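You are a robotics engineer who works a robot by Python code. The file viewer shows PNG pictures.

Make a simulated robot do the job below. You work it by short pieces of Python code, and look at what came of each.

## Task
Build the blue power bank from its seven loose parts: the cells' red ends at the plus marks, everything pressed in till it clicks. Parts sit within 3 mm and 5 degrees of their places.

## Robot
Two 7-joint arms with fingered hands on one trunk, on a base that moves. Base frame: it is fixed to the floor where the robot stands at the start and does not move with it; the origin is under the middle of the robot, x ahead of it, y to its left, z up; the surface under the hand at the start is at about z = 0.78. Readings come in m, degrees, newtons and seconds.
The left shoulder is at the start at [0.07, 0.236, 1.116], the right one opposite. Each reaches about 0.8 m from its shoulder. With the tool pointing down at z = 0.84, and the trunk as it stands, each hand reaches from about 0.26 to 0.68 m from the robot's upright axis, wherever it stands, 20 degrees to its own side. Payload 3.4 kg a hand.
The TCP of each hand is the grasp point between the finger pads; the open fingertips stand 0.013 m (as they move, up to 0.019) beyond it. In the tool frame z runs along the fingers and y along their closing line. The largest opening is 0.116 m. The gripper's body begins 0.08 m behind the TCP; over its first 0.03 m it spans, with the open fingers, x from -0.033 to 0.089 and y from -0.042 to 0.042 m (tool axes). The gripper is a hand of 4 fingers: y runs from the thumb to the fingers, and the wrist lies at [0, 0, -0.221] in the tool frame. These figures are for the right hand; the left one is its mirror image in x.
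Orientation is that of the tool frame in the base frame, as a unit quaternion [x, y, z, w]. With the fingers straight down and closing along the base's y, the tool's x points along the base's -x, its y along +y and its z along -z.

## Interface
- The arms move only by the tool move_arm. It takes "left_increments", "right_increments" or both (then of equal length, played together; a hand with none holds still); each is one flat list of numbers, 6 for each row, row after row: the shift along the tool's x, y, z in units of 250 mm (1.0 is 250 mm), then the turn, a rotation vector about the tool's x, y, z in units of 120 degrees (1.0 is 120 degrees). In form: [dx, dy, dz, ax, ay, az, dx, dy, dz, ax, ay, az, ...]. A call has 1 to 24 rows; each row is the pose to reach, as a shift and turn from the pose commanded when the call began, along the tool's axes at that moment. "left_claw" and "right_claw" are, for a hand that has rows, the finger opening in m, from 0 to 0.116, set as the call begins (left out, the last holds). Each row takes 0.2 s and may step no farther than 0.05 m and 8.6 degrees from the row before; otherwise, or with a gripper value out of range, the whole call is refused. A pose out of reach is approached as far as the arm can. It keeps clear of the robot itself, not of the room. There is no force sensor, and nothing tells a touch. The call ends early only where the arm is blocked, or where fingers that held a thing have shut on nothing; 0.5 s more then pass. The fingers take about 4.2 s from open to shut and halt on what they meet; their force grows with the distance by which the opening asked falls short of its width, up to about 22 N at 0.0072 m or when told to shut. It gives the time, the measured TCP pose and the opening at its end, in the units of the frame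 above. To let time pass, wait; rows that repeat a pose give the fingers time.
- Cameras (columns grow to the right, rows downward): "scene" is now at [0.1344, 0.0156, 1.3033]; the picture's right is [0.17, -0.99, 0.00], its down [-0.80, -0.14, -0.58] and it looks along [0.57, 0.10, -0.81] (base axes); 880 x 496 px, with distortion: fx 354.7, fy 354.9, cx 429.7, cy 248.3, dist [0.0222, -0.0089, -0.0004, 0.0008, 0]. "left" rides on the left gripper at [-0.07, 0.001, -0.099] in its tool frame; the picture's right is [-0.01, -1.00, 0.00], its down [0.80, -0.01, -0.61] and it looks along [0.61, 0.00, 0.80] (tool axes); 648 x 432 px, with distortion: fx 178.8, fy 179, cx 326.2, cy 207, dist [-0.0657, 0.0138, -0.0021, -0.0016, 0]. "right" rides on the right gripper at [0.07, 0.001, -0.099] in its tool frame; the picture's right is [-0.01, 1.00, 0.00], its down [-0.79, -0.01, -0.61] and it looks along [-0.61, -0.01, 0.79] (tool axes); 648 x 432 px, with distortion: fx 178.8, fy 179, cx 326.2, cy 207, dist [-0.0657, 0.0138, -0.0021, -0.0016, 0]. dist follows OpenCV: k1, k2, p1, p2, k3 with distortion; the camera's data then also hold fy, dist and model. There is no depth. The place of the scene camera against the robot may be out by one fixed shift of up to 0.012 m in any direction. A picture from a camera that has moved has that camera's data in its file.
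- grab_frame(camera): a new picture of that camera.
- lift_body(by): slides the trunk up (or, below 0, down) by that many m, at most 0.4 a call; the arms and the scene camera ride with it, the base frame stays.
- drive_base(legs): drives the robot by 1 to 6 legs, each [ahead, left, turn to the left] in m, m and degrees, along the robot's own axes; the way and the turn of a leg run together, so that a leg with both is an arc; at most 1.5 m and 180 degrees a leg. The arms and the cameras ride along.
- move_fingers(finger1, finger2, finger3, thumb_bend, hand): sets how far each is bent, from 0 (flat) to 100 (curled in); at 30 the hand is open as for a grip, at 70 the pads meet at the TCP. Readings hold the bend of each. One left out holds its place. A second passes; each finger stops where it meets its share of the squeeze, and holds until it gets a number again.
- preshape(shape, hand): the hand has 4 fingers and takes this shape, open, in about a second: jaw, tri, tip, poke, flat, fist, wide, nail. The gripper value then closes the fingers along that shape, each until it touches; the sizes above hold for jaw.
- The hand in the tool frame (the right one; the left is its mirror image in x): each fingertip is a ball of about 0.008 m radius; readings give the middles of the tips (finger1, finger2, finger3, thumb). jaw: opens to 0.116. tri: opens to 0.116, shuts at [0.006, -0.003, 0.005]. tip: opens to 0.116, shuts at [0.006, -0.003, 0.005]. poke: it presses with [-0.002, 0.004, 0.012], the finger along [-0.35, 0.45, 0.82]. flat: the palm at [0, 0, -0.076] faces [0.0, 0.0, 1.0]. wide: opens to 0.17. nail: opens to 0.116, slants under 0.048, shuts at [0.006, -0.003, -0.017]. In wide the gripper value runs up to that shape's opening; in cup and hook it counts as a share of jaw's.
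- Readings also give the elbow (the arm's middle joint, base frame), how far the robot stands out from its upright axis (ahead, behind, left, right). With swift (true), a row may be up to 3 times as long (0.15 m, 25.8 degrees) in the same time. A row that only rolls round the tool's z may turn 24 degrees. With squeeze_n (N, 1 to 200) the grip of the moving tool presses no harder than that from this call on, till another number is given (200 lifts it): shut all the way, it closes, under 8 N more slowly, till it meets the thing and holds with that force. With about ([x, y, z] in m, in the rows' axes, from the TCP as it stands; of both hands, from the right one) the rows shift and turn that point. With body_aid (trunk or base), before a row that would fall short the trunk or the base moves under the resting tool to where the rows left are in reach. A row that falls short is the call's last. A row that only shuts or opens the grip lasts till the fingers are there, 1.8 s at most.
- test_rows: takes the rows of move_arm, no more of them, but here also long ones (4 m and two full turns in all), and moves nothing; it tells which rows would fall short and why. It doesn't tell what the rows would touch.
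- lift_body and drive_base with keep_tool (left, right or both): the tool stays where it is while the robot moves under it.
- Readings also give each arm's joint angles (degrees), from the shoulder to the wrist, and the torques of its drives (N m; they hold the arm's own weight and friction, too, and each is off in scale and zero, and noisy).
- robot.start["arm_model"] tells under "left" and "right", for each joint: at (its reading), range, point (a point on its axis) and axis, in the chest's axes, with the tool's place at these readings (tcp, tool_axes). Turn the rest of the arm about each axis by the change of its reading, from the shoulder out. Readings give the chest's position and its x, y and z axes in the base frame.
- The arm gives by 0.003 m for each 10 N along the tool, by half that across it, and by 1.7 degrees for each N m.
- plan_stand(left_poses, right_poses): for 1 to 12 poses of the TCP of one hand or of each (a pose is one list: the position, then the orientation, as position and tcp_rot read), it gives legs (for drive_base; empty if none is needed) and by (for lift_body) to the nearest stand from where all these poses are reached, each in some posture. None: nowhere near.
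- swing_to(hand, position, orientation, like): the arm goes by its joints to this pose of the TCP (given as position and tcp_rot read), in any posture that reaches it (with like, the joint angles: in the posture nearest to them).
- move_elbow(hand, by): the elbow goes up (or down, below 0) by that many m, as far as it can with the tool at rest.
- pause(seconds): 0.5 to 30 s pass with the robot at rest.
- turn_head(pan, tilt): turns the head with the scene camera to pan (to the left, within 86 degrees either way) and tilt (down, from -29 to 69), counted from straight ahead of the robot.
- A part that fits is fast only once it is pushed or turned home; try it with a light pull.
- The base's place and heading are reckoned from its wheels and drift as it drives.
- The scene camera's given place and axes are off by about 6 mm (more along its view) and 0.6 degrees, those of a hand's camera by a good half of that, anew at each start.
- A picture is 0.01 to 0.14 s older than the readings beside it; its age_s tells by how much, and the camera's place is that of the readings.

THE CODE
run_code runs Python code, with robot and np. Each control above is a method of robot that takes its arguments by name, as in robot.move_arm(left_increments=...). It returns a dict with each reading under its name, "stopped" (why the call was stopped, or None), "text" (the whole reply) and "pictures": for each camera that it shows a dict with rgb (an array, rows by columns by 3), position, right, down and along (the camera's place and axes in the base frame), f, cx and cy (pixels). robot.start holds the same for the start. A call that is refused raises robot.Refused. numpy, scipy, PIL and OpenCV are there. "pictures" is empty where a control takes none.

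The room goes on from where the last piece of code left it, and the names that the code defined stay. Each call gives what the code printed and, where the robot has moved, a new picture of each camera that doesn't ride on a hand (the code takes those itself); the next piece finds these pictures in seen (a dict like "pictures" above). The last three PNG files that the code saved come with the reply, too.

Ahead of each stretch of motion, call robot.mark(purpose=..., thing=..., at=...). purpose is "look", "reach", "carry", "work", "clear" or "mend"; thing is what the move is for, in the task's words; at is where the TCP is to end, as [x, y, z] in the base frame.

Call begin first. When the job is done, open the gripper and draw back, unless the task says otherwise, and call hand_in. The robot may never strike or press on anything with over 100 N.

Request:
begin()

```text
The code runs in /workdir/runs/start0.
time_s: 0.0
left_position: [0.275, 0.5281, 1.0227]
left_tcp_rot: [0.0, 1.0, -0.001, -0.001]
left_width: 0.1158
left_shape: jaw
left_bend: [30.0, 30.0, 30.0, 30.0]
left_fingertips: [[-0.019, 0.0657, 0.0051], [0.0197, 0.0661, 0.0038], [0.019, -0.066, 0.0049], [-0.0196, -0.0659, 0.0055]]
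left_joint angles: [53.4, 123.5, -45.9, 110.4, -67.6, 94.2, -94.7]
left_joint torques: [1.82, 8.72, 3.91, -3.21, 0.07, 0.09, 0.0]
left_elbow: [-0.0263, 0.476, 1.2115]
right_position: [0.4448, -0.1215, 1.0623]
right_tcp_rot: [-0.001, 1.0, -0.001, 0.0]
right_width: 0.1159
right_shape: jaw
right_bend: [30.0, 30.0, 30.0, 30.0]
right_fingertips: [[0.0193, 0.0662, 0.0045], [-0.0187, 0.0654, 0.0047], [-0.0194, -0.0657, 0.0044], [0.0195, -0.0663, 0.005]]
right_joint angles: [95.8, 33.1, -66.9, 97.4, -81.1, 115.2, 157.3]
right_joint torques: [12.08, -0.72, 6.01, 0.06, -0.03, 0.05, 0.2]
right_elbow: [0.3116, -0.3609, 1.1528]
trunk travel left (down, up): [-0.623, 0.317]
robot x, y, heading: [0.0022, -0.0003, -0.0]
stands out: [0.491, 0.263, 0.604, 0.435]
chest position: [0.0012, 0.0019, 1.1162]
chest axes: [[1.0, 0.0, -0.0018], [0.0, 1.0, -0.0011], [0.0018, 0.0011, 1.0]]
head pan, tilt: [9.8, 54.2]
at 0 s; pictures: scene
```

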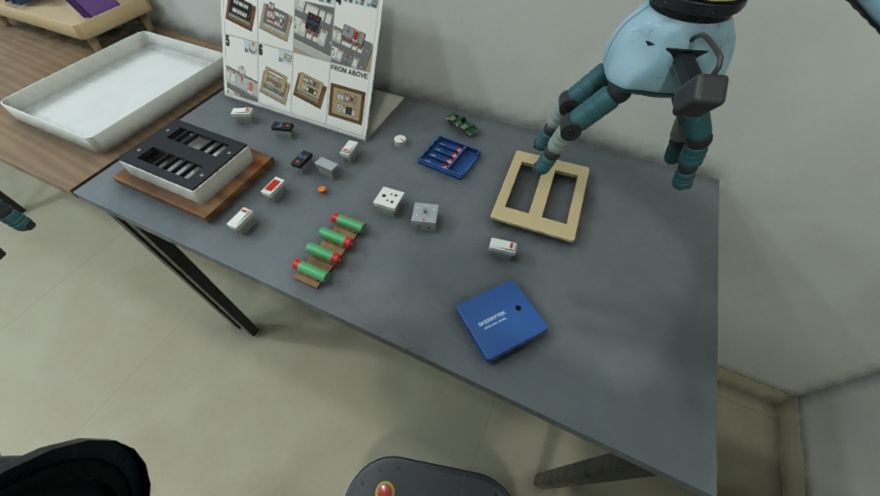

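```python
from PIL import Image
import cv2, json
s=robot.start
print(s.keys())
p=s['pictures']['scene']
print({k:v for k,v in p.items() if k!='rgb'})
im=Image.fromarray(p['rgb'])
im.crop((370,90,530,200)).resize((1280,880),Image.LANCZOS).save('a.png')
im.crop((270,170,570,380)).resize((1200,840),Image.LANCZOS).save('b.png')
im.crop((200,0,420,150)).resize((1320,900),Image.LANCZOS).save('c.png')
print(json.dumps(s['arm_model']))
print([m for m in dir(robot) if not m.startswith('_')])
```

```text
dict_keys(['stopped', 'text', 'time_s', 'left_position', 'left_tcp_rot', 'left_width', 'left_shape', 'left_bend', 'left_fingertips', 'left_joint angles', 'left_joint torques', 'left_elbow', 'right_position', 'right_tcp_rot', 'right_width', 'right_shape', 'right_bend', 'right_fingertips', 'right_joint angles', 'right_joint torques', 'right_elbow', 'trunk travel left (down, up)', 'robot x, y, heading', 'stands out', 'chest position', 'chest axes', 'head pan, tilt', 'pictures', 'arm_model'])
{'position': array([0.1344, 0.0156, 1.3033]), 'right': array([ 1.699e-01, -9.855e-01,  8.000e-04]), 'down': array([-0.8008, -0.1385, -0.5827]), 'along': array([ 0.5743,  0.0983, -0.8127]), 'f': 354.7, 'cx': 429.7, 'cy': 248.3, 'fy': 354.9, 'dist': array([ 0.0222, -0.0089, -0.0004,  0.0008,  0.    ]), 'model': 'radial', 'age_s': 0.026}
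{"left": {"at": [53.37, 123.54, -45.87, 110.37, -67.65, 94.23, -94.69], "range": [[-66.0, 170.0], [-23.0, 147.0], [-147.0, 147.0], [2.0, 144.0], [-164.0, 164.0], [-115.0, 115.0], [-172.0, 172.0]], "point": [[0.068, 0.1679, 0.0004], [0.068, 0.2348, 0.0005], [0.0316, 0.3032, 0.0275], [-0.0278, 0.474, 0.0965], [0.0657, 0.5083, 0.1148], [0.2708, 0.5251, 0.1306], [0.271, 0.5252, 0.0756]], "axis": [[0.0, -1.0, -0.0011], [0.5952, -0.0009, 0.8036], [0.444, -0.8331, -0.3298], [0.0392, 0.3858, -0.9217], [-0.9937, -0.0815, -0.0764], [-0.0819, 0.9966, 0.0011], [-0.0025, -0.0013, 1.0]], "slides": [false, false, false, false, false, false, false], "tcp": [0.2714, 0.5254, -0.0908], "tool_axes": [[-1.0, -0.0001, -0.0025], [-0.0001, 1.0, 0.0013], [0.0025, 0.0013, -1.0]]}, "right": {"at": [95.78, 33.1, -66.93, 97.41, -81.12, 115.18, 157.29], "range": [[-66.0, 170.0], [-23.0, 147.0], [-147.0, 147.0], [2.0, 144.0], [-164.0, 164.0], [-115.0, 115.0], [-172.0, 172.0]], "point": [[0.068, -0.1705, 0.0], [0.068, -0.2374, -0.0001], [0.1364, -0.2822, 0.0069], [0.3091, -0.3647, 0.0359], [0.3683, -0.2963, 0.0815], [0.4402, -0.1242, 0.1697], [0.4403, -0.1241, 0.1147]], "axis": [[0.0, -1.0, -0.0011], [0.1024, 0.0011, -0.9947], [0.8333, -0.5462, 0.0852], [-0.3071, -0.3293, 0.8929], [0.3484, 0.8342, 0.4275], [-0.9224, 0.3862, -0.002], [0.0027, 0.0013, -1.0]], "slides": [false, false, false, false, false, false, false], "tcp": [0.4408, -0.1239, -0.0517], "tool_axes": [[-1.0, 0.0002, -0.0027], [0.0002, 1.0, 0.0013], [0.0027, 0.0013, -1.0]]}}
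['Refused', 'start']
at 0 s; pictures: a.png, b.png, c.png
```

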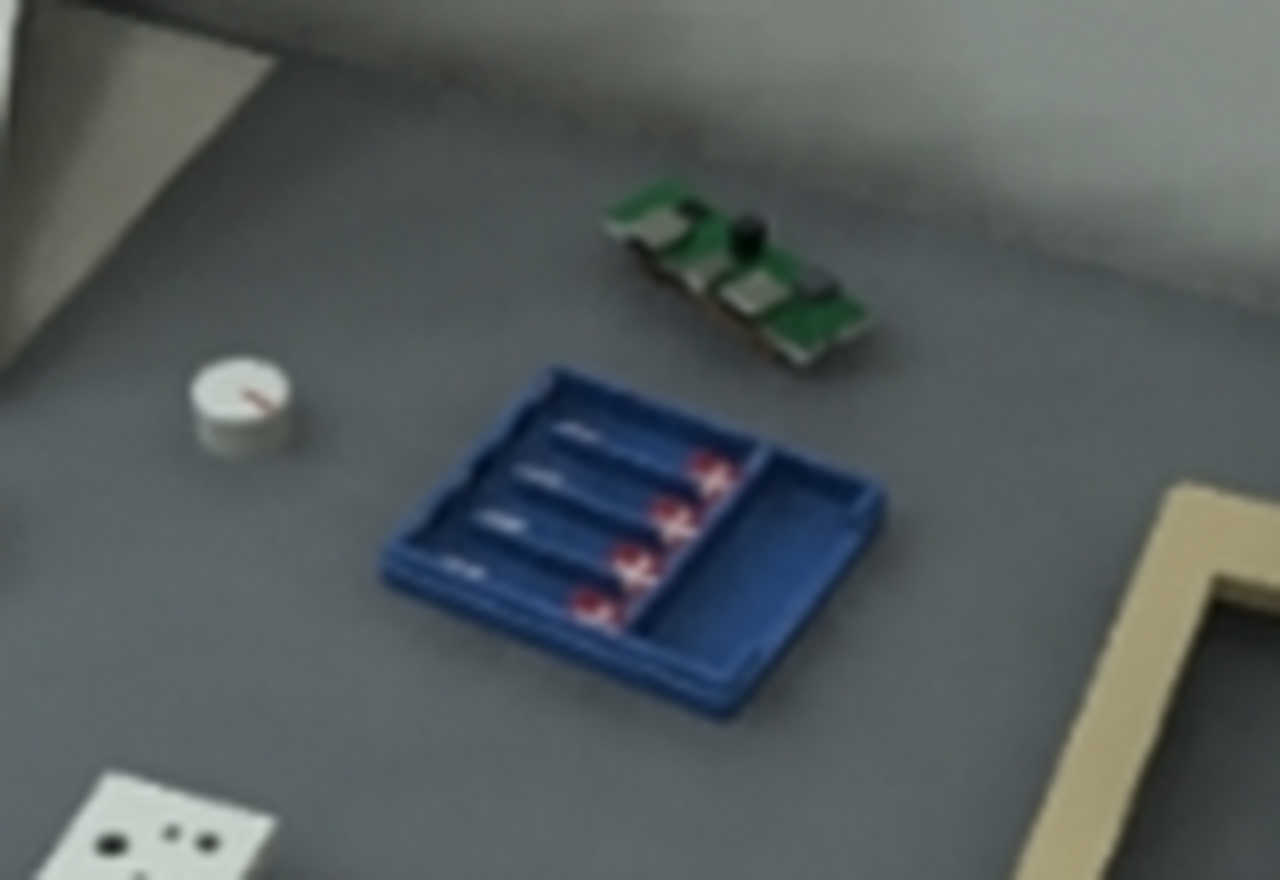

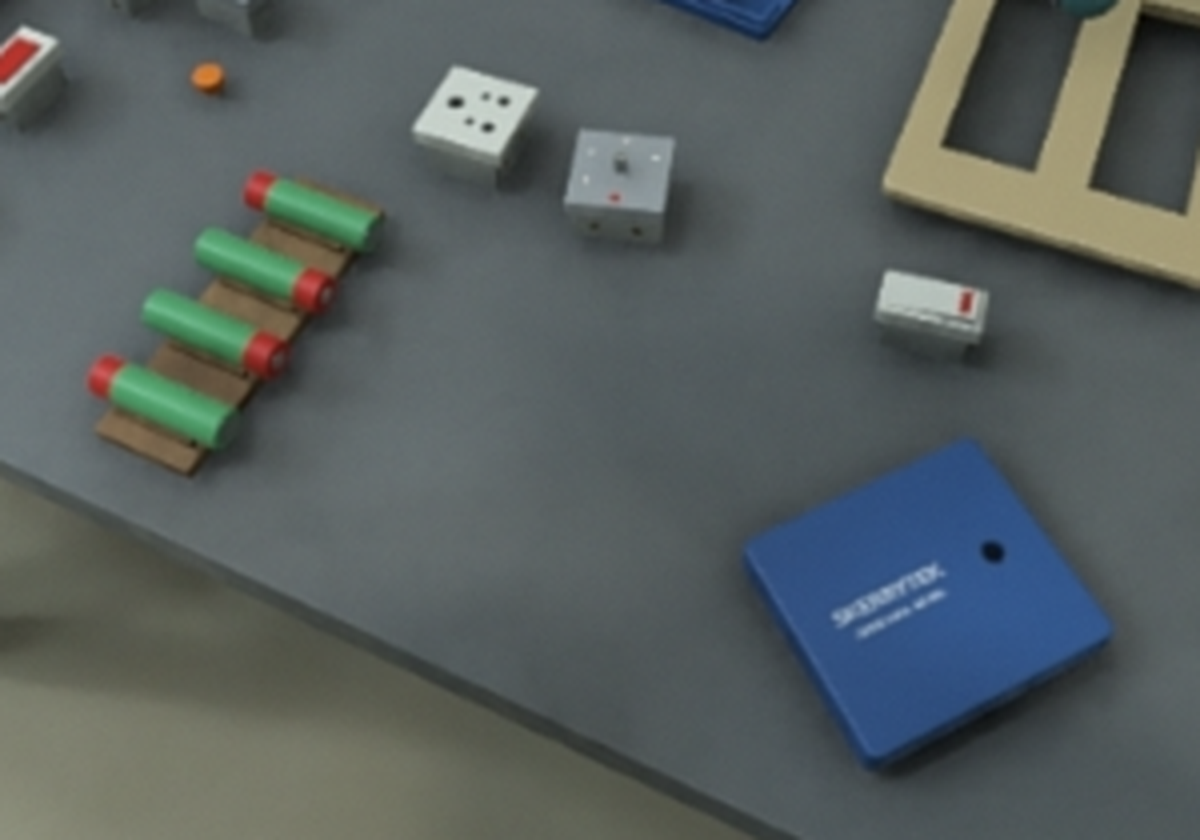

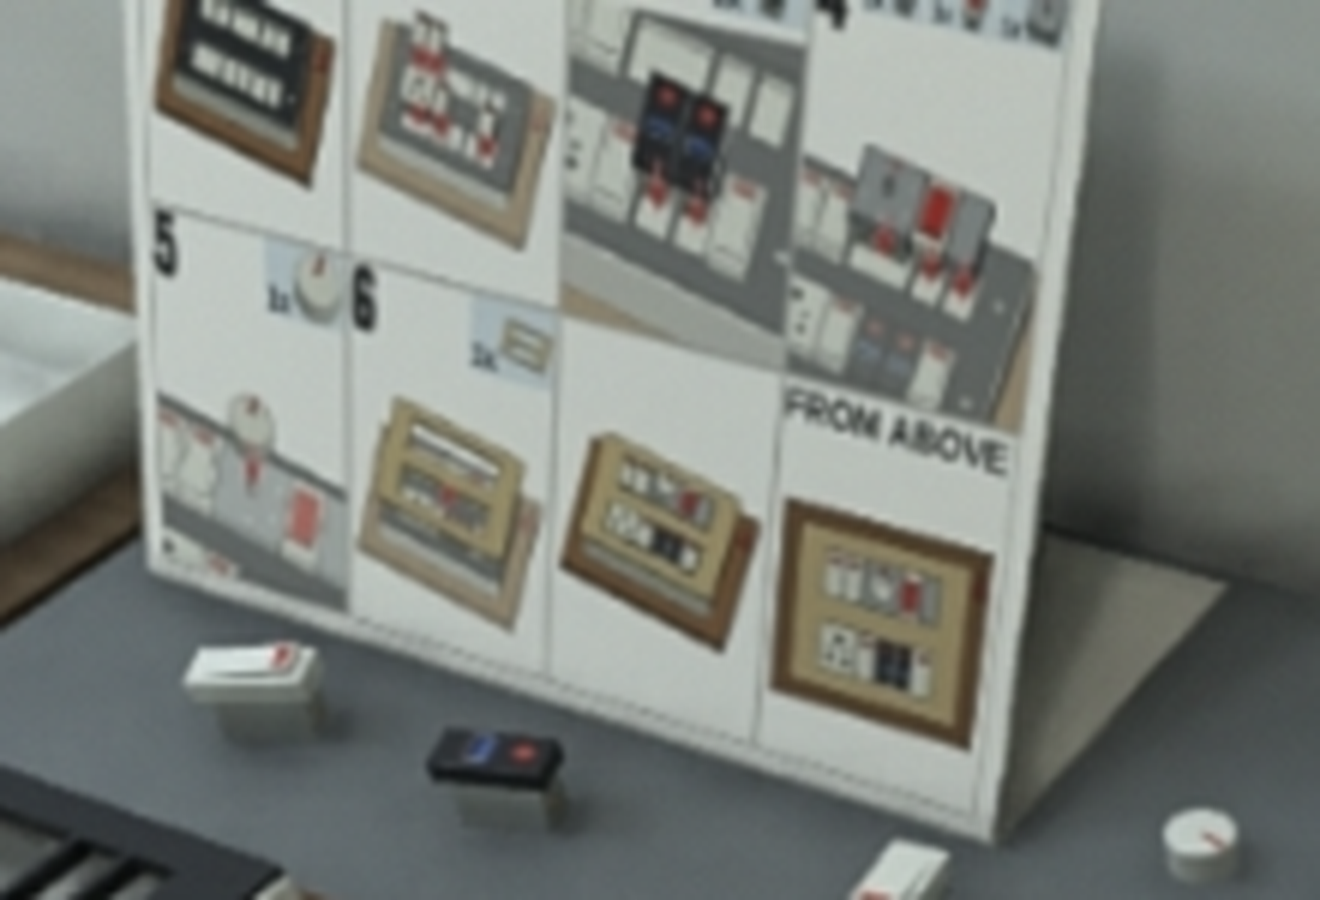

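```python
from scipy.spatial.transform import Rotation as Rot
def Kof(p): return np.array([[p['f'],0,p['cx']],[0,p.get('fy',p['f']),p['cy']],[0,0,1.]])
def Rof(p):
    R=np.array([p['right'],p['down'],p['along']]).T
    u,_,vt=np.linalg.svd(R); return u@vt
def ray(p,uv):
    q=cv2.undistortPointsIter(np.array([[uv]],float),Kof(p),np.array(p['dist'],float),None,None,(cv2.TERM_CRITERIA_COUNT|cv2.TERM_CRITERIA_EPS,100,1e-9))[0,0]
    d=Rof(p)@np.array([q[0],q[1],1.]); return d/np.linalg.norm(d)
def onz(p,uv,z):
    d=ray(p,uv); o=np.array(p['position']); return o+d*(z-o[2])/d[2]
def proj(p,X):
    X=np.atleast_2d(np.array(X,float)); Xc=(X-np.array(p['position']))@Rof(p)
    uv,_=cv2.projectPoints(Xc,np.zeros(3),np.zeros(3),Kof(p),np.array(p['dist'],float)); return uv[:,0]
def grab(c):
    r=robot.grab_frame(camera=c); return r['pictures'][c]
def crop(p,box,sc,name,grid=False):
    im=Image.fromarray(p['rgb'] if isinstance(p,dict) else p).crop(box); im=im.resize((im.width*sc,im.height*sc),Image.BICUBIC); im.save(name); return im
np.set_printoptions(precision=4,suppress=True,linewidth=160)
S0=p
for n,uv,z in [('tray c1',(439.5,136),.80),('tray c2',(481,151),.80),('tray c3',(461,176),.8),('tray c4',(417.5,159),.8),('board',(462,124),.79),('button',(322,189),.79),('cell1',(348,222),.8),('cell2',(336,237),.8),('cell3',(323.5,253),.8),('cell4',(310.5,270),.8),('lid1',(456.5,306.5),.8),('lid2',(512.5,280),.8),('lid3',(548,328),.8),('lid4',(488,360.5),.8),('tab near',(72,193),.78),('tab near2',(680,485),.78),('tab far r',(719,181),.78),('tab far',(410,96),.78),('tab r',(717,490),.78),('card',(366,140),.78),('card',(224,96),.78)]:
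    print(n,onz(p,uv,z))
r=robot.grab_frame(camera='right'); print(r.keys()); print(r['text'])
R0=r['pictures']['right']; L0=grab('left')
crop(R0,(0,0,648,432),2,'a.png');crop(L0,(0,0,648,432),2,'b.png')
```

```text
tray c1 [0.8002 0.1076 0.8   ]
tray c2 [0.7645 0.0111 0.8   ]
tray c3 [0.6798 0.0444 0.8   ]
tray c4 [0.7157 0.1418 0.8   ]
board [0.8668 0.0639 0.79  ]
button [0.605  0.3168 0.79  ]
cell1 [0.5231 0.2349 0.8   ]
cell2 [0.486  0.2455 0.8   ]
cell3 [0.449  0.2555 0.8   ]
cell4 [0.4122 0.265  0.8   ]
lid1 [0.3871 0.0163 0.8   ]
lid2 [ 0.4502 -0.068   0.8   ]
lid3 [ 0.3754 -0.1232  0.8   ]
lid4 [ 0.311  -0.0383  0.8   ]
tab near [0.5159 0.8125 0.78  ]
tab near2 [ 0.2067 -0.2812  0.78  ]
tab far r [ 0.7751 -0.4824  0.78  ]
tab far [0.9764 0.2126 0.78  ]
tab r [ 0.2091 -0.3239  0.78  ]
card [0.7829 0.2767 0.78  ]
card [0.8908 0.6861 0.78  ]
dict_keys(['stopped', 'text', 'taken', 'pictures'])
taken
at 0 s; pictures: a.png, b.png
```

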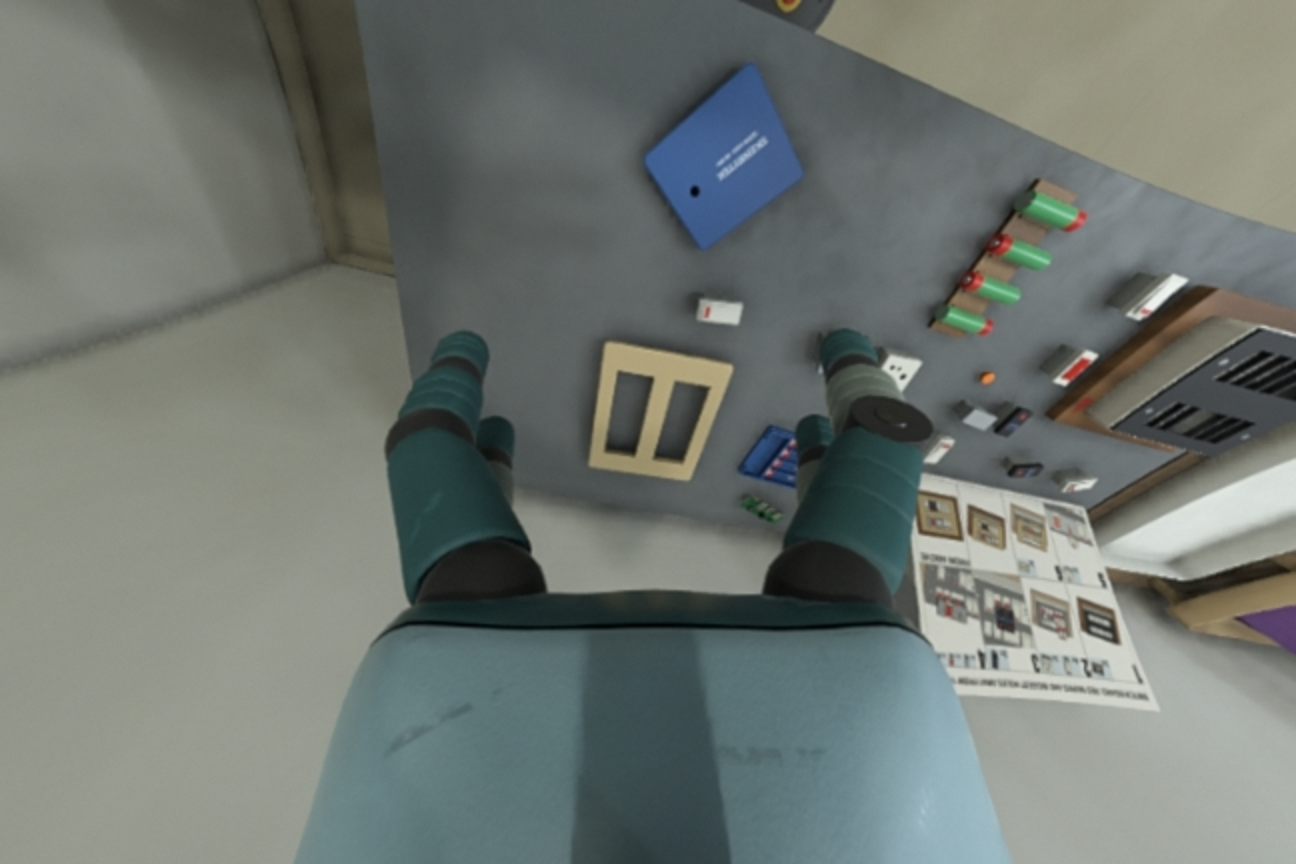

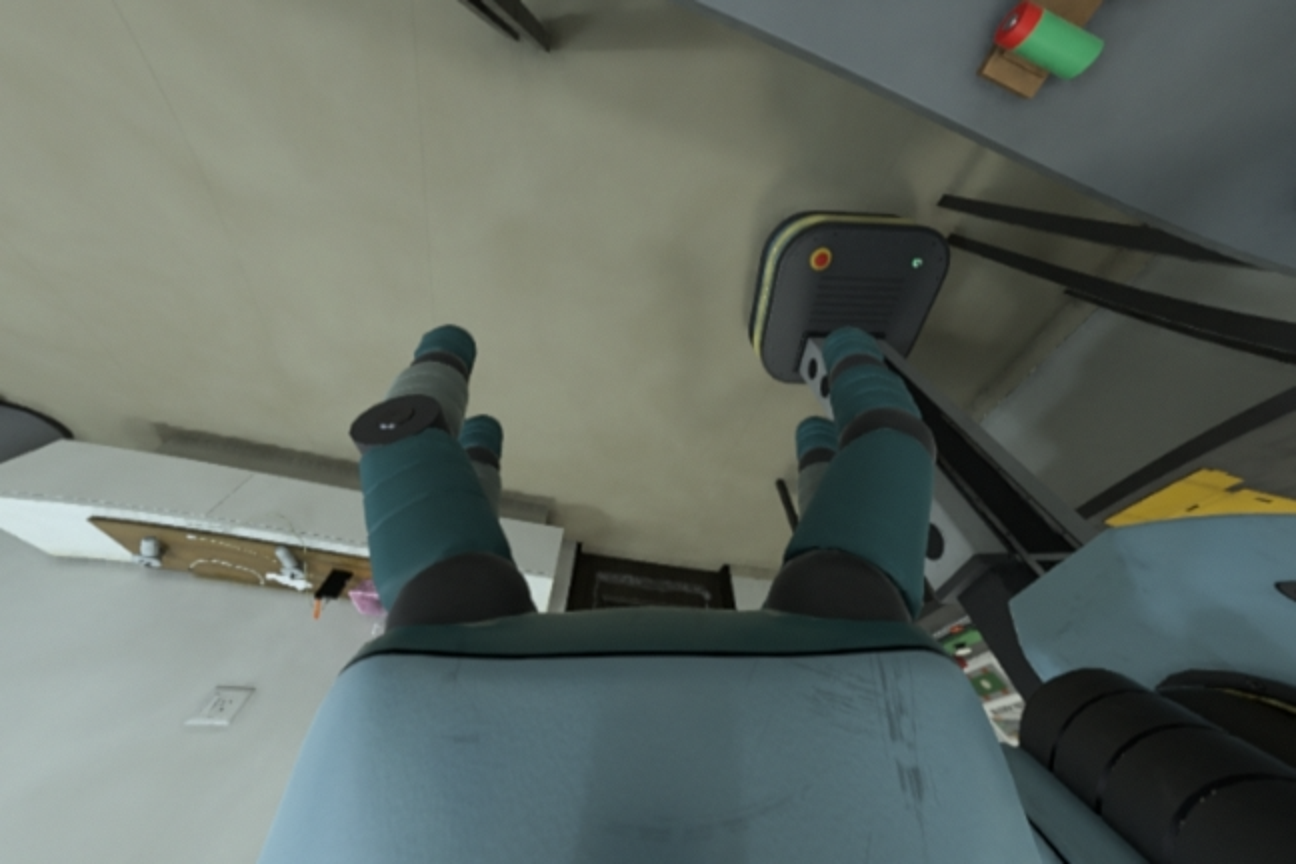

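```python
crop(L0,(440,290,540,390),9,'a.png')
crop(R0,(440,80,560,220),7,'b.png')
fr=[grab('scene')['rgb'].astype(float) for i in range(6)]
S0=dict(S0); S0['rgb']=np.clip(np.mean(fr,0),0,255).astype(np.uint8)
crop(S0,(300,170,345,210),20,'c.png')
print(ray(L0,(490,335)),L0['position'])
def tri(obs):
    A=np.zeros((3,3));b=np.zeros(3)
    for p,uv in obs:
        d=ray(p,uv);o=np.array(p['position']);M=np.eye(3)-np.outer(d,d);A+=M;b+=M@o
    X=np.linalg.solve(A,b); return X,[np.round(proj(p,X)[0]-uv,1) for p,uv in obs]
for a,b in [((456.5,306.5),(402,87)),((512.5,280),(352,124.5)),((548,328),(322,80)),((488,360.5),(376,31)),((518,307.7),(347.2,95.2)),((322,189),(494,189))]:
    print(tri([(S0,a),(R0,b)]))
```

```text
[-0.7555 -0.6245 -0.1983] [0.3447 0.5274 1.1221]
(array([0.3926, 0.015 , 0.7863]), [array([0.7, 0.9]), array([0.7, 0.7])])
(array([ 0.4566, -0.0712,  0.7879]), [array([0.7, 0.7]), array([0.6, 0.5])])
(array([ 0.3823, -0.1287,  0.7843]), [array([0.8, 0.5]), array([0.7, 0.4])])
(array([ 0.3167, -0.0416,  0.7815]), [array([0.8, 0.7]), array([0.8, 0.7])])
(array([ 0.4065, -0.0825,  0.7876]), [array([1.3, 1.1]), array([1.1, 0.9])])
(array([0.6143, 0.3229, 0.7771]), [array([0.3, 1. ]), array([0.4, 0.7])])
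at 0 s; pictures: a.png, b.png, c.png
```

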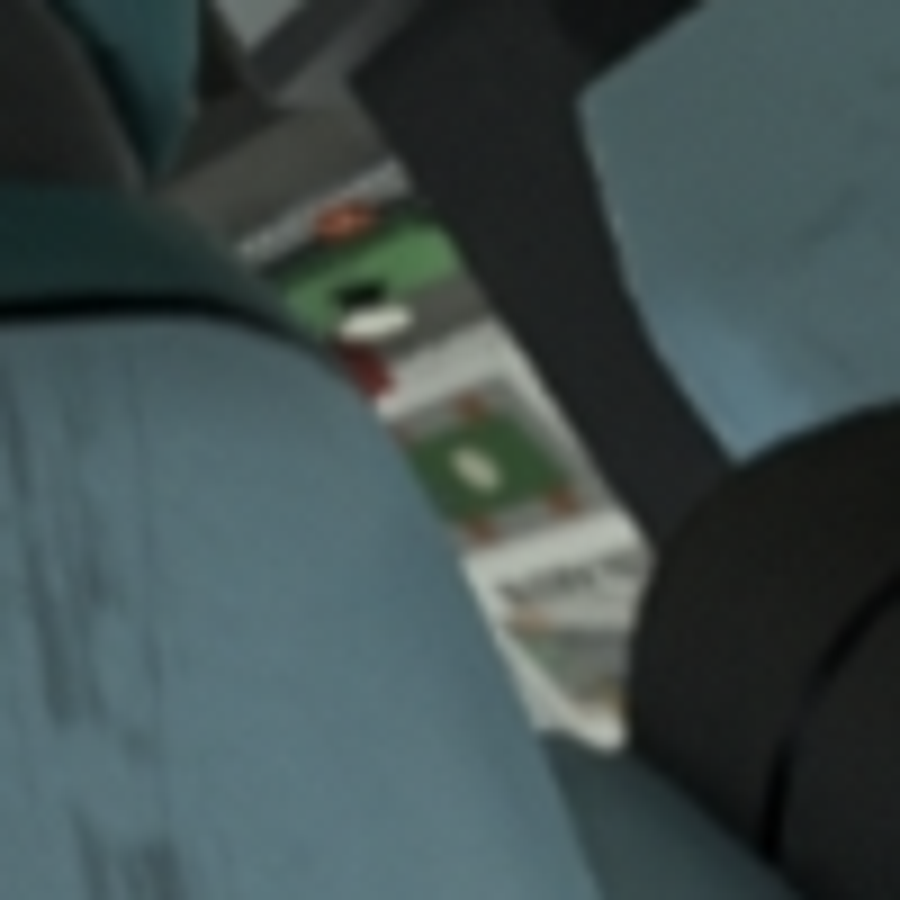

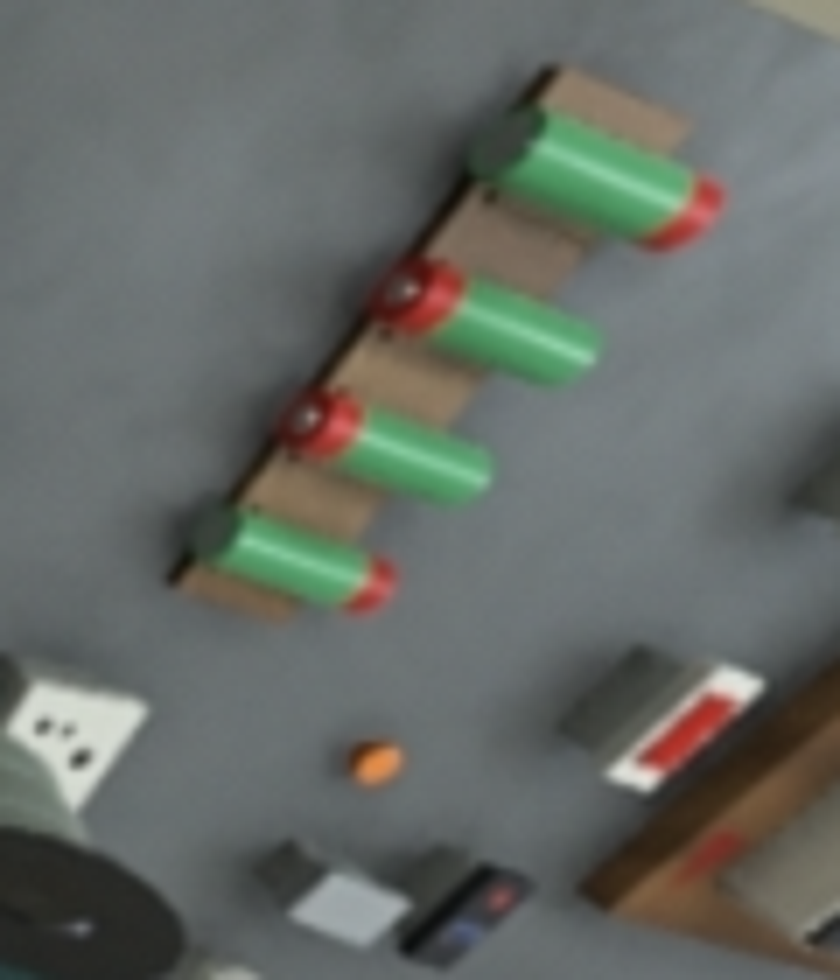

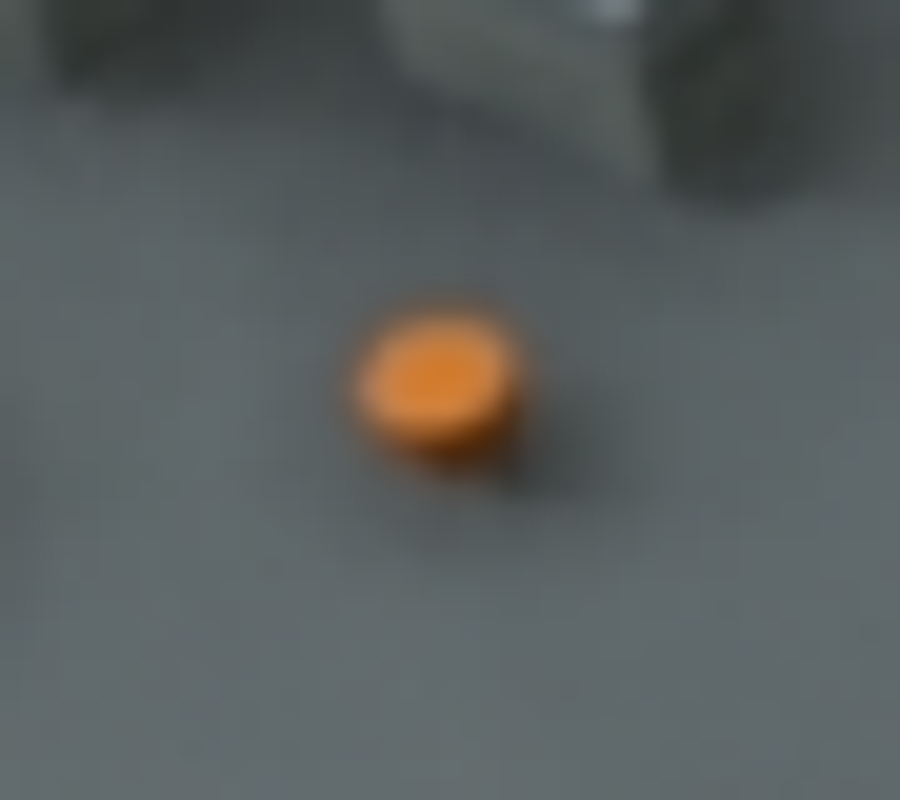

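```python
print('estop',tri([(S0,(384.5,488)),(L0,(410,129)),(R0,(395,1))]))
print('foot',onz(S0,(538,481),0),onz(L0,(470,100),0),onz(L0,(475,120),0),onz(S0,(255,332),0),onz(L0,(274,25),0))
zb=tri([(S0,(384.5,488)),(L0,(410,129))])[0][2]-0.02
for uv in [(385,125),(400,110),(440,108),(468,117),(472,135),(455,175),(380,175)]: print(onz(L0,uv,zb))
for uv in [(348,492),(360,470),(390,457),(440,461),(490,476),(508,494)]: print(onz(S0,uv,zb))
def Rdown(psi,tilt=None):
    return Rot.from_euler('z',psi,degrees=True).as_matrix()@np.diag([-1.,1,-1])
def q(R): return list(Rot.from_matrix(R).as_quat())
poses=[[0.88,0.065,0.79]+q(Rdown(55)),[0.75,0.08,0.79]+q(Rdown(70)),[0.75,0.05,0.79]+q(Rdown(160)),[0.42,0.27,0.79]+q(Rdown(75)),[0.39,-0.055,0.78]+q(Rdown(125)),[0.614,0.323,0.78]+q(Rdown(75))]
print(robot.plan_stand(right_poses=poses)['text'])
print(robot.plan_stand(left_poses=poses)['text'])
```

```text
estop (array([0.1474, 0.1283, 0.2453]), [array([0.7, 0.7]), array([ 0.3, -1.8]), array([ 1.1, -3. ])])
foot [ 0.2494 -0.3012  0.    ] [ 0.2499 -0.2907  0.    ] [ 0.1472 -0.3729  0.    ] [0.5501 0.7689 0.    ] [0.5318 0.765  0.    ]
[0.1515 0.2476 0.2357]
[0.2174 0.1914 0.2357]
[0.2323 0.0083 0.2357]
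[ 0.2003 -0.1425  0.2357]
[ 0.1198 -0.2028  0.2357]
[-0.1014 -0.2112  0.2357]
[-0.1093  0.2237  0.2357]
[0.1254 0.2181 0.2357]
[0.1746 0.202  0.2357]
[0.2151 0.1334 0.2357]
[0.2284 0.0042 0.2357]
[ 0.2182 -0.1249  0.2357]
[ 0.1888 -0.171   0.2357]
legs: [[0.375, 0.3, 0.0]]
by: 0.1
legs: [[0.3, 0.0, 0.0], [0.0, 0.0, -30.0]]
by: 0.1
at 0 s; pictures: scene
```

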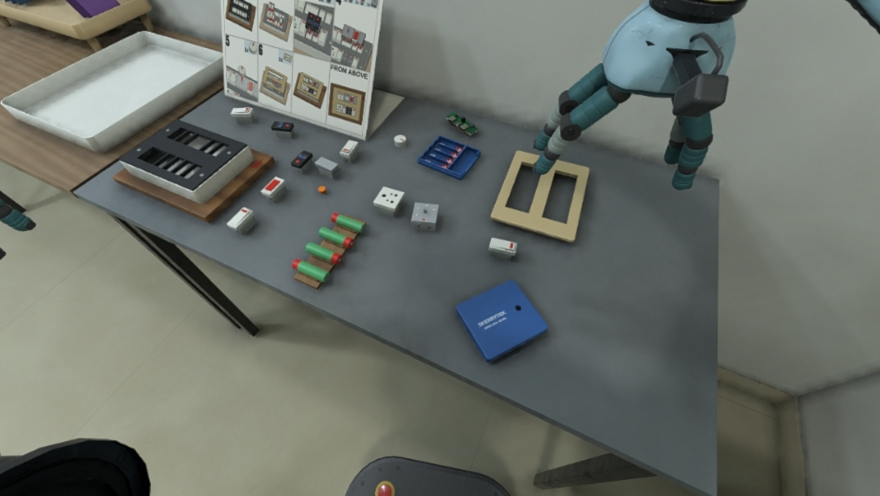

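```python
from scipy.optimize import least_squares
AM=robot.start['arm_model']
def fk(h,qd,all=False):
    m=AM[h];R=np.eye(3);t=np.zeros(3);pts=[]
    for i in range(7):
        a=np.array(m['axis'][i]);a/=np.linalg.norm(a);c=np.array(m['point'][i])
        pts.append(R@c+t)
        Ri=cv2.Rodrigues(a*np.radians(qd[i]-m['at'][i]))[0]
        t=R@(c-Ri@c)+t;R=R@Ri
    P=R@np.array(m['tcp'])+t;Rt=R@np.array(m['tool_axes']).T
    return (P,Rt,pts) if all else (P,Rt)
def ik(h,P,R,q0=None,w=0.003):
    m=AM[h];rg=np.array(m['range']);mid=rg.mean(1);hw=(rg[:,1]-rg[:,0])/2
    def f(x):
        p,r=fk(h,x); return np.r_[(p-P),0.2*Rot.from_matrix(r@R.T).as_rotvec(),w*((x-mid)/hw)**3]
    best=None
    for x0 in ([q0] if q0 is not None else [[60,40,-50,80,-70,90,j] for j in (-100,100)]):
        s=least_squares(f,np.clip(x0,rg[:,0]+1,rg[:,1]-1),bounds=(rg[:,0],rg[:,1]),max_nfev=60)
        if best is None or s.cost<best.cost: best=s
    return best.x,np.linalg.norm(best.fun[:6])
for uv in [(402,170),(412,168),(438,168),(405,190)]: print(onz(L0,uv,zb))
for e in (2,30,60,90,120,144):
    x=list(AM['right']['at']);x[3]=e;P,R,pts=fk('right',x,True);print(e,np.linalg.norm(pts[5]-pts[1]))
T={'board':([0.885,0.065,0.785],55),'tray far':([0.785,0.085,0.79],70),'tray far up':([0.785,0.085,0.87],70),'tray board':([0.74,0.04,0.785],160),'c1':([0.535,0.24,0.785],75),'c4':([0.42,0.27,0.785],255),'c4up':([0.42,0.27,0.87],255),'lid':([0.387,-0.056,0.78],125),'lidup':([0.387,-0.056,0.88],125),'btn':([0.614,0.323,0.78],75)}
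def evalstand(x,y,hd,zc,h='right'):
    Rb=Rot.from_euler('z',hd,degrees=True).as_matrix()
    print('stand',x,y,hd,zc)
    for n,(P,ps) in T.items():
        Pc=Rb.T@(np.array(P)-[x,y,zc]);qq,e=ik(h,Pc,Rb.T@Rdown(ps));print('  ',n,Pc.round(3),qq.round(0),round(e,4),'elbow',fk(h,qq,True)[2][3].round(2))
evalstand(0.18,0.36,0,1.116)
evalstand(0.27,0.30,10,1.116)
```

```text
[-0.0771  0.1073  0.2357]
[-0.0642  0.0546  0.2357]
[-0.061  -0.0931  0.2357]
[-0.2049  0.0552  0.2357]
2 0.577916222056631
30 0.5722391372514762
60 0.5285892042051991
90 0.44905938141162416
120 0.339167536957143
144 0.23459079132356633
stand 0.18 0.36 0 1.116
   board [ 0.705 -0.295 -0.331] [ 79.  11. -85.  12. -96.  70.  36.] 0.0472 elbow [ 0.34 -0.26 -0.05]
   tray far [ 0.605 -0.275 -0.326] [ 80.  30. -93.  49. -91.  79.  40.] 0.0 elbow [ 0.32 -0.35 -0.04]
   tray far up [ 0.605 -0.275 -0.246] [ 91.  33. -97.  55. -86.  85.  42.] 0.0 elbow [ 0.31 -0.36  0.  ]
   tray board [ 0.56  -0.32  -0.331] [ 79.  45. -93.  68. -93.  77. -47.] 0.0 elbow [ 0.28 -0.41 -0.04]
   c1 [ 0.355 -0.12  -0.331] [  80.   44. -101.  122. -106.   79.   96.] 0.0 elbow [ 0.28 -0.41 -0.04]
   c4 [ 0.24  -0.09  -0.331] [  82.   37. -110.  140. -114.   80.  -59.] 0.0001 elbow [ 0.3  -0.38 -0.04]
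   c4up [ 0.24  -0.09  -0.246] [ 101.   37. -105.  144.  -90.   78.  -59.] 0.0045 elbow [ 0.3  -0.38  0.04]
   lid [ 0.207 -0.416 -0.336] [  31.  122.  -76.  140. -102.   44.   -8.] 0.0001 elbow [ 0.01 -0.48  0.11]
   lidup [ 0.207 -0.416 -0.236] [ 62. 133. -76. 144. -84.  71. -23.] 0.0052 elbow [-0.07 -0.46  0.08]
   btn [ 0.434 -0.037 -0.336] [  83.   22. -102.   95.  -98.   76.   90.] 0.0 elbow [ 0.33 -0.31 -0.04]
stand 0.27 0.3 10 1.116
   board [ 0.565 -0.338 -0.331] [ 79.  45. -92.  65. -93.  78.  65.] 0.0 elbow [ 0.28 -0.41 -0.04]
   tray far [ 0.47  -0.301 -0.326] [ 76.  61. -90.  99. -99.  78.  68.] 0.0 elbow [ 0.22 -0.46 -0.04]
   tray far up [ 0.47  -0.301 -0.246] [ 90.  63. -95. 102. -91.  86.  69.] 0.0 elbow [ 0.22 -0.47 -0.  ]
   tray board [ 0.418 -0.338 -0.331] [  66.   74.  -82.  110. -102.   78.  -23.] 0.0 elbow [ 0.16 -0.49 -0.04]
   c1 [ 0.251 -0.105 -0.331] [  75.   43. -104.  140. -116.   83.  125.] 0.0001 elbow [ 0.28 -0.41 -0.06]
   c4 [ 0.143 -0.056 -0.331] [  87.   11. -118.  144. -114.   76.  -19.] 0.0068 elbow [ 0.34 -0.27 -0.03]
   c4up [ 0.143 -0.056 -0.246] [ 107.    8. -103.  144.  -83.   73.  -23.] 0.0245 elbow [ 0.33 -0.25  0.07]
   lid [ 0.053 -0.371 -0.336] [  13.  135. -103.  144. -108.    5.  -16.] 0.0426 elbow [ 0.02 -0.45  0.17]
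   lidup [ 0.053 -0.371 -0.236] [ 54. 147. -90. 144. -75.  68. -35.] 0.0854 elbow [-0.1  -0.41  0.13]
   btn [ 0.343 -0.037 -0.336] [  82.   26. -104.  115. -104.   77.  116.] 0.0 elbow [ 0.32 -0.33 -0.04]
at 0 s; pictures: none, as the robot has not moved
```

```python
for uv in [(506,302),(519,339),(540,283),(580,266),(640,257),(480,290),(500,278)]:
    d=ray(L0,uv);o=L0['position']
    print(uv,[ (o+d*(yy-o[1])/d[1]).round(3) for yy in (0.1,0.05,0)])
crop(L0,(400,200,648,432),4,'a.png')
```

```text
(506, 302) [array([-0.066,  0.1  ,  0.95 ]), array([-0.114,  0.05 ,  0.93 ]), array([-0.162,  0.   ,  0.91 ])]
(519, 339) [array([-0.1  ,  0.1  ,  1.015]), array([-0.152,  0.05 ,  1.002]), array([-0.204,  0.   ,  0.99 ])]
(540, 283) [array([0.03 , 0.1  , 0.957]), array([-0.006,  0.05 ,  0.938]), array([-0.043,  0.   ,  0.918])]
(580, 266) [array([0.103, 0.1  , 0.967]), array([0.075, 0.05 , 0.948]), array([0.046, 0.   , 0.93 ])]
(640, 257) [array([0.156, 0.1  , 0.985]), array([0.134, 0.05 , 0.969]), array([0.112, 0.   , 0.953])]
(480, 290) [array([-0.113,  0.1  ,  0.896]), array([-0.167,  0.05 ,  0.869]), array([-0.221,  0.   ,  0.843])]
(500, 278) [array([-0.036,  0.1  ,  0.906]), array([-0.081,  0.05 ,  0.881]), array([-0.125,  0.   ,  0.856])]
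at 0 s; pictures: a.png
```

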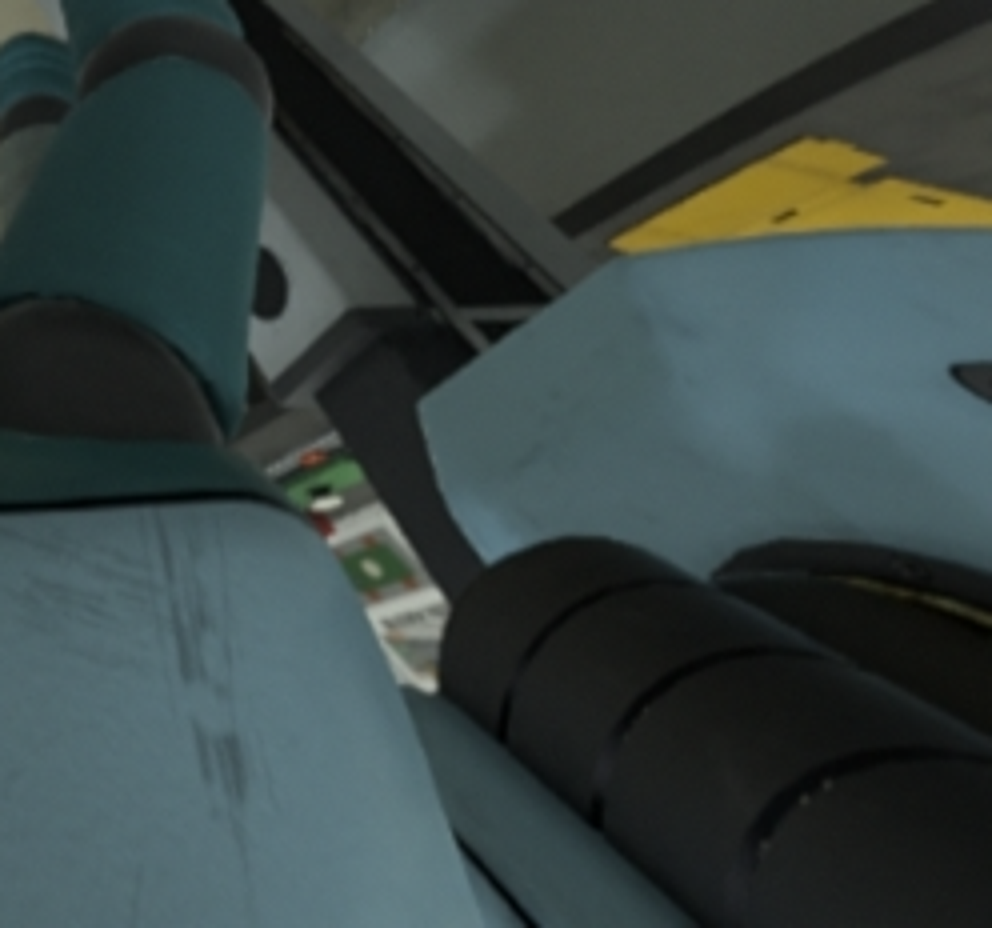

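```python
robot.mark(purpose='reach',thing='circuit board of the power bank',at=[0.715,0.18,1.06])
r=robot.drive_base(legs=[[0.27,0.30,0]])
print(r['text'])
ST=r
def grabn(c,n=4):
    ps=[grab(c) for i in range(n)]
    p=dict(ps[-1]);p['F']=np.mean([x['rgb'].astype(np.float32) for x in ps],0);p['rgb']=np.clip(p['F']+.5,0,255).astype(np.uint8);return p
S1=grabn('scene');R1=grabn('right')
crop(R1,(0,0,648,432),2,'a.png')
uv=proj(S1,[0.8,0.07,0.78])[0].astype(int);print(uv)
crop(S1,(uv[0]-80,uv[1]-60,uv[0]+80,uv[1]+70),8,'b.png')
```

```text
time_s: 2.6
left_position: [0.5425, 0.8192, 1.0258]
left_tcp_rot: [0.002, 1.0, 0.001, 0.0]
left_width: 0.1158
left_shape: jaw
left_bend: [30.0, 30.0, 30.0, 30.0]
left_fingertips: [[-0.019, 0.0657, 0.0051], [0.0197, 0.0661, 0.0038], [0.019, -0.066, 0.0049], [-0.0196, -0.0659, 0.0055]]
left_joint angles: [53.4, 123.6, -45.7, 110.4, -67.5, 94.4, -94.6]
left_joint torques: [1.41, 7.98, 3.63, -3.27, -0.01, 0.01, -0.04]
left_elbow: [0.2431, 0.7713, 1.2108]
right_position: [0.71, 0.1706, 1.0627]
right_tcp_rot: [0.003, 1.0, 0.0, -0.001]
right_width: 0.1159
right_shape: jaw
right_bend: [30.0, 30.0, 30.0, 30.0]
right_fingertips: [[0.0193, 0.0662, 0.0045], [-0.0187, 0.0654, 0.0047], [-0.0194, -0.0657, 0.0044], [0.0195, -0.0663, 0.005]]
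right_joint angles: [95.8, 33.2, -66.9, 97.4, -81.1, 115.2, 157.3]
right_joint torques: [12.51, -1.11, 5.79, 0.08, -0.11, -0.02, 0.16]
right_elbow: [0.5768, -0.0711, 1.1505]
trunk travel left (down, up): [-0.623, 0.317]
robot x, y, heading: [0.2696, 0.2989, -0.4]
stands out: [0.49, 0.263, 0.602, 0.437]
chest position: [0.2668, 0.2953, 1.1162]
chest axes: [[1.0, -0.0045, -0.0009], [0.0045, 1.0, 0.0004], [0.0009, -0.0004, 1.0]]
head pan, tilt: [9.8, 54.2]
[599 258]
at 3 s; pictures: scene, a.png, b.png
```

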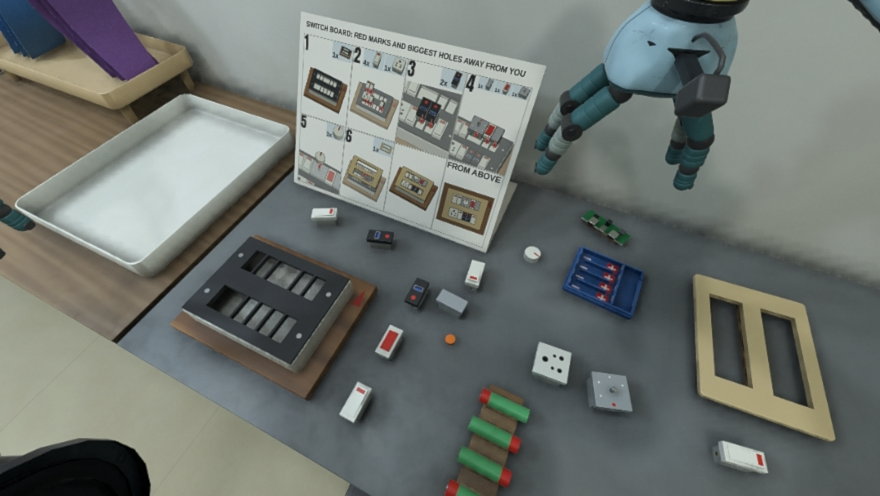

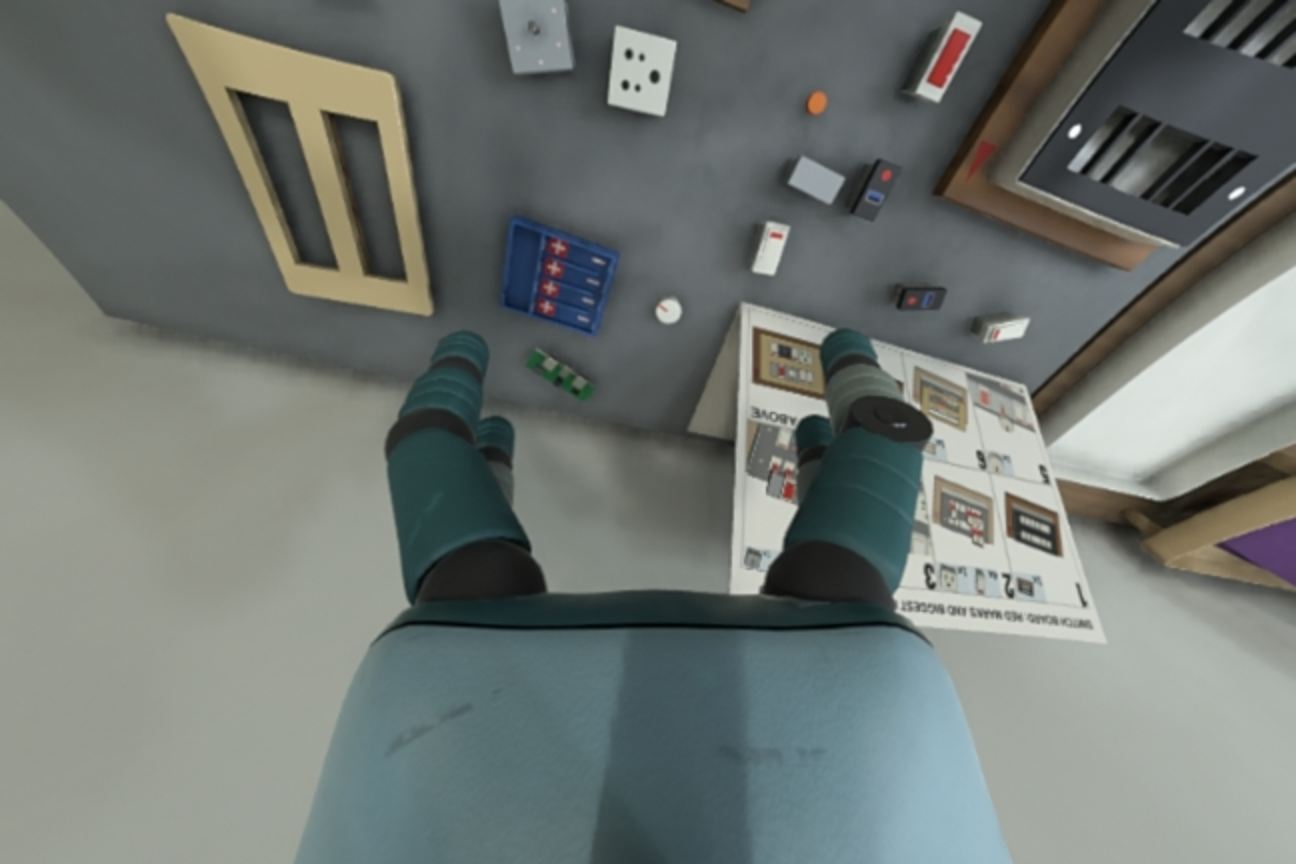

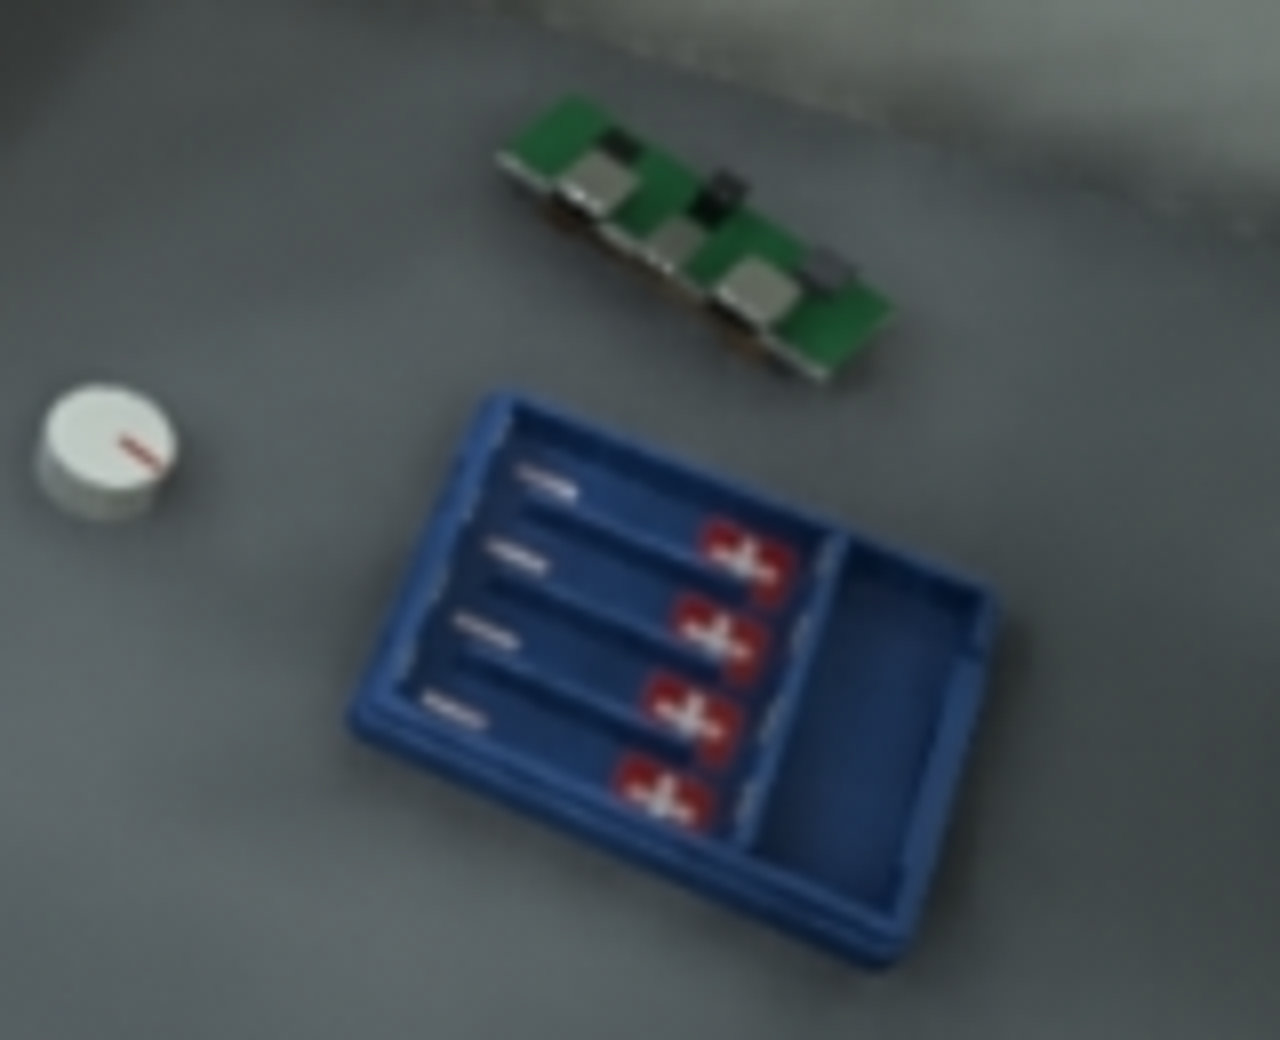

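```python
from PIL import ImageDraw
def zoom(p,box,sc,name,pts=None,lines=None,gain=1.0,ticks=10,gamma=1.0):
    F=p.get('F',p['rgb']).astype(np.float32)
    x0,y0,x1,y1=[int(v) for v in box]
    x0=max(x0,0);y0=max(y0,0);x1=min(x1,F.shape[1]);y1=min(y1,F.shape[0])
    a=cv2.resize(F[y0:y1,x0:x1],None,fx=sc,fy=sc,interpolation=cv2.INTER_CUBIC)
    a=255*np.clip(a*gain/255,0,1)**gamma
    im=Image.fromarray(a.astype(np.uint8));d=ImageDraw.Draw(im)
    f=lambda u,v:((u-x0+.5)*sc,(v-y0+.5)*sc)
    if ticks:
        for u in range((x0//ticks+1)*ticks,x1,ticks):
            X=f(u,0)[0];d.line([X,0,X,8],fill='yellow');d.text((X+2,8),str(u),fill='yellow')
        for v in range((y0//ticks+1)*ticks,y1,ticks):
            Y=f(0,v)[1];d.line([0,Y,8,Y],fill='yellow');d.text((10,Y-5),str(v),fill='yellow')
    if pts is not None:
        for u,v in proj(p,pts):
            X,Y=f(u,v);d.line([X-5,Y,X+5,Y],fill='magenta');d.line([X,Y-5,X,Y+5],fill='magenta')
    if lines is not None:
        for L in lines:
            col='yellow'
            if isinstance(L,tuple): L,col=L
            L=np.array(L);LL=np.concatenate([np.linspace(L[i],L[i+1],8) for i in range(len(L)-1)])
            d.line([f(u,v) for u,v in proj(p,LL)],fill=col,width=1)
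    if name: im.save(name)
    return im
zoom(R1,(240,95,350,210),9,'a.png',gain=1.4)
zoom(S1,(555,200,655,325),9,'b.png',gain=1.6)
```

```text
at 3 s; pictures: a.png, b.png
```

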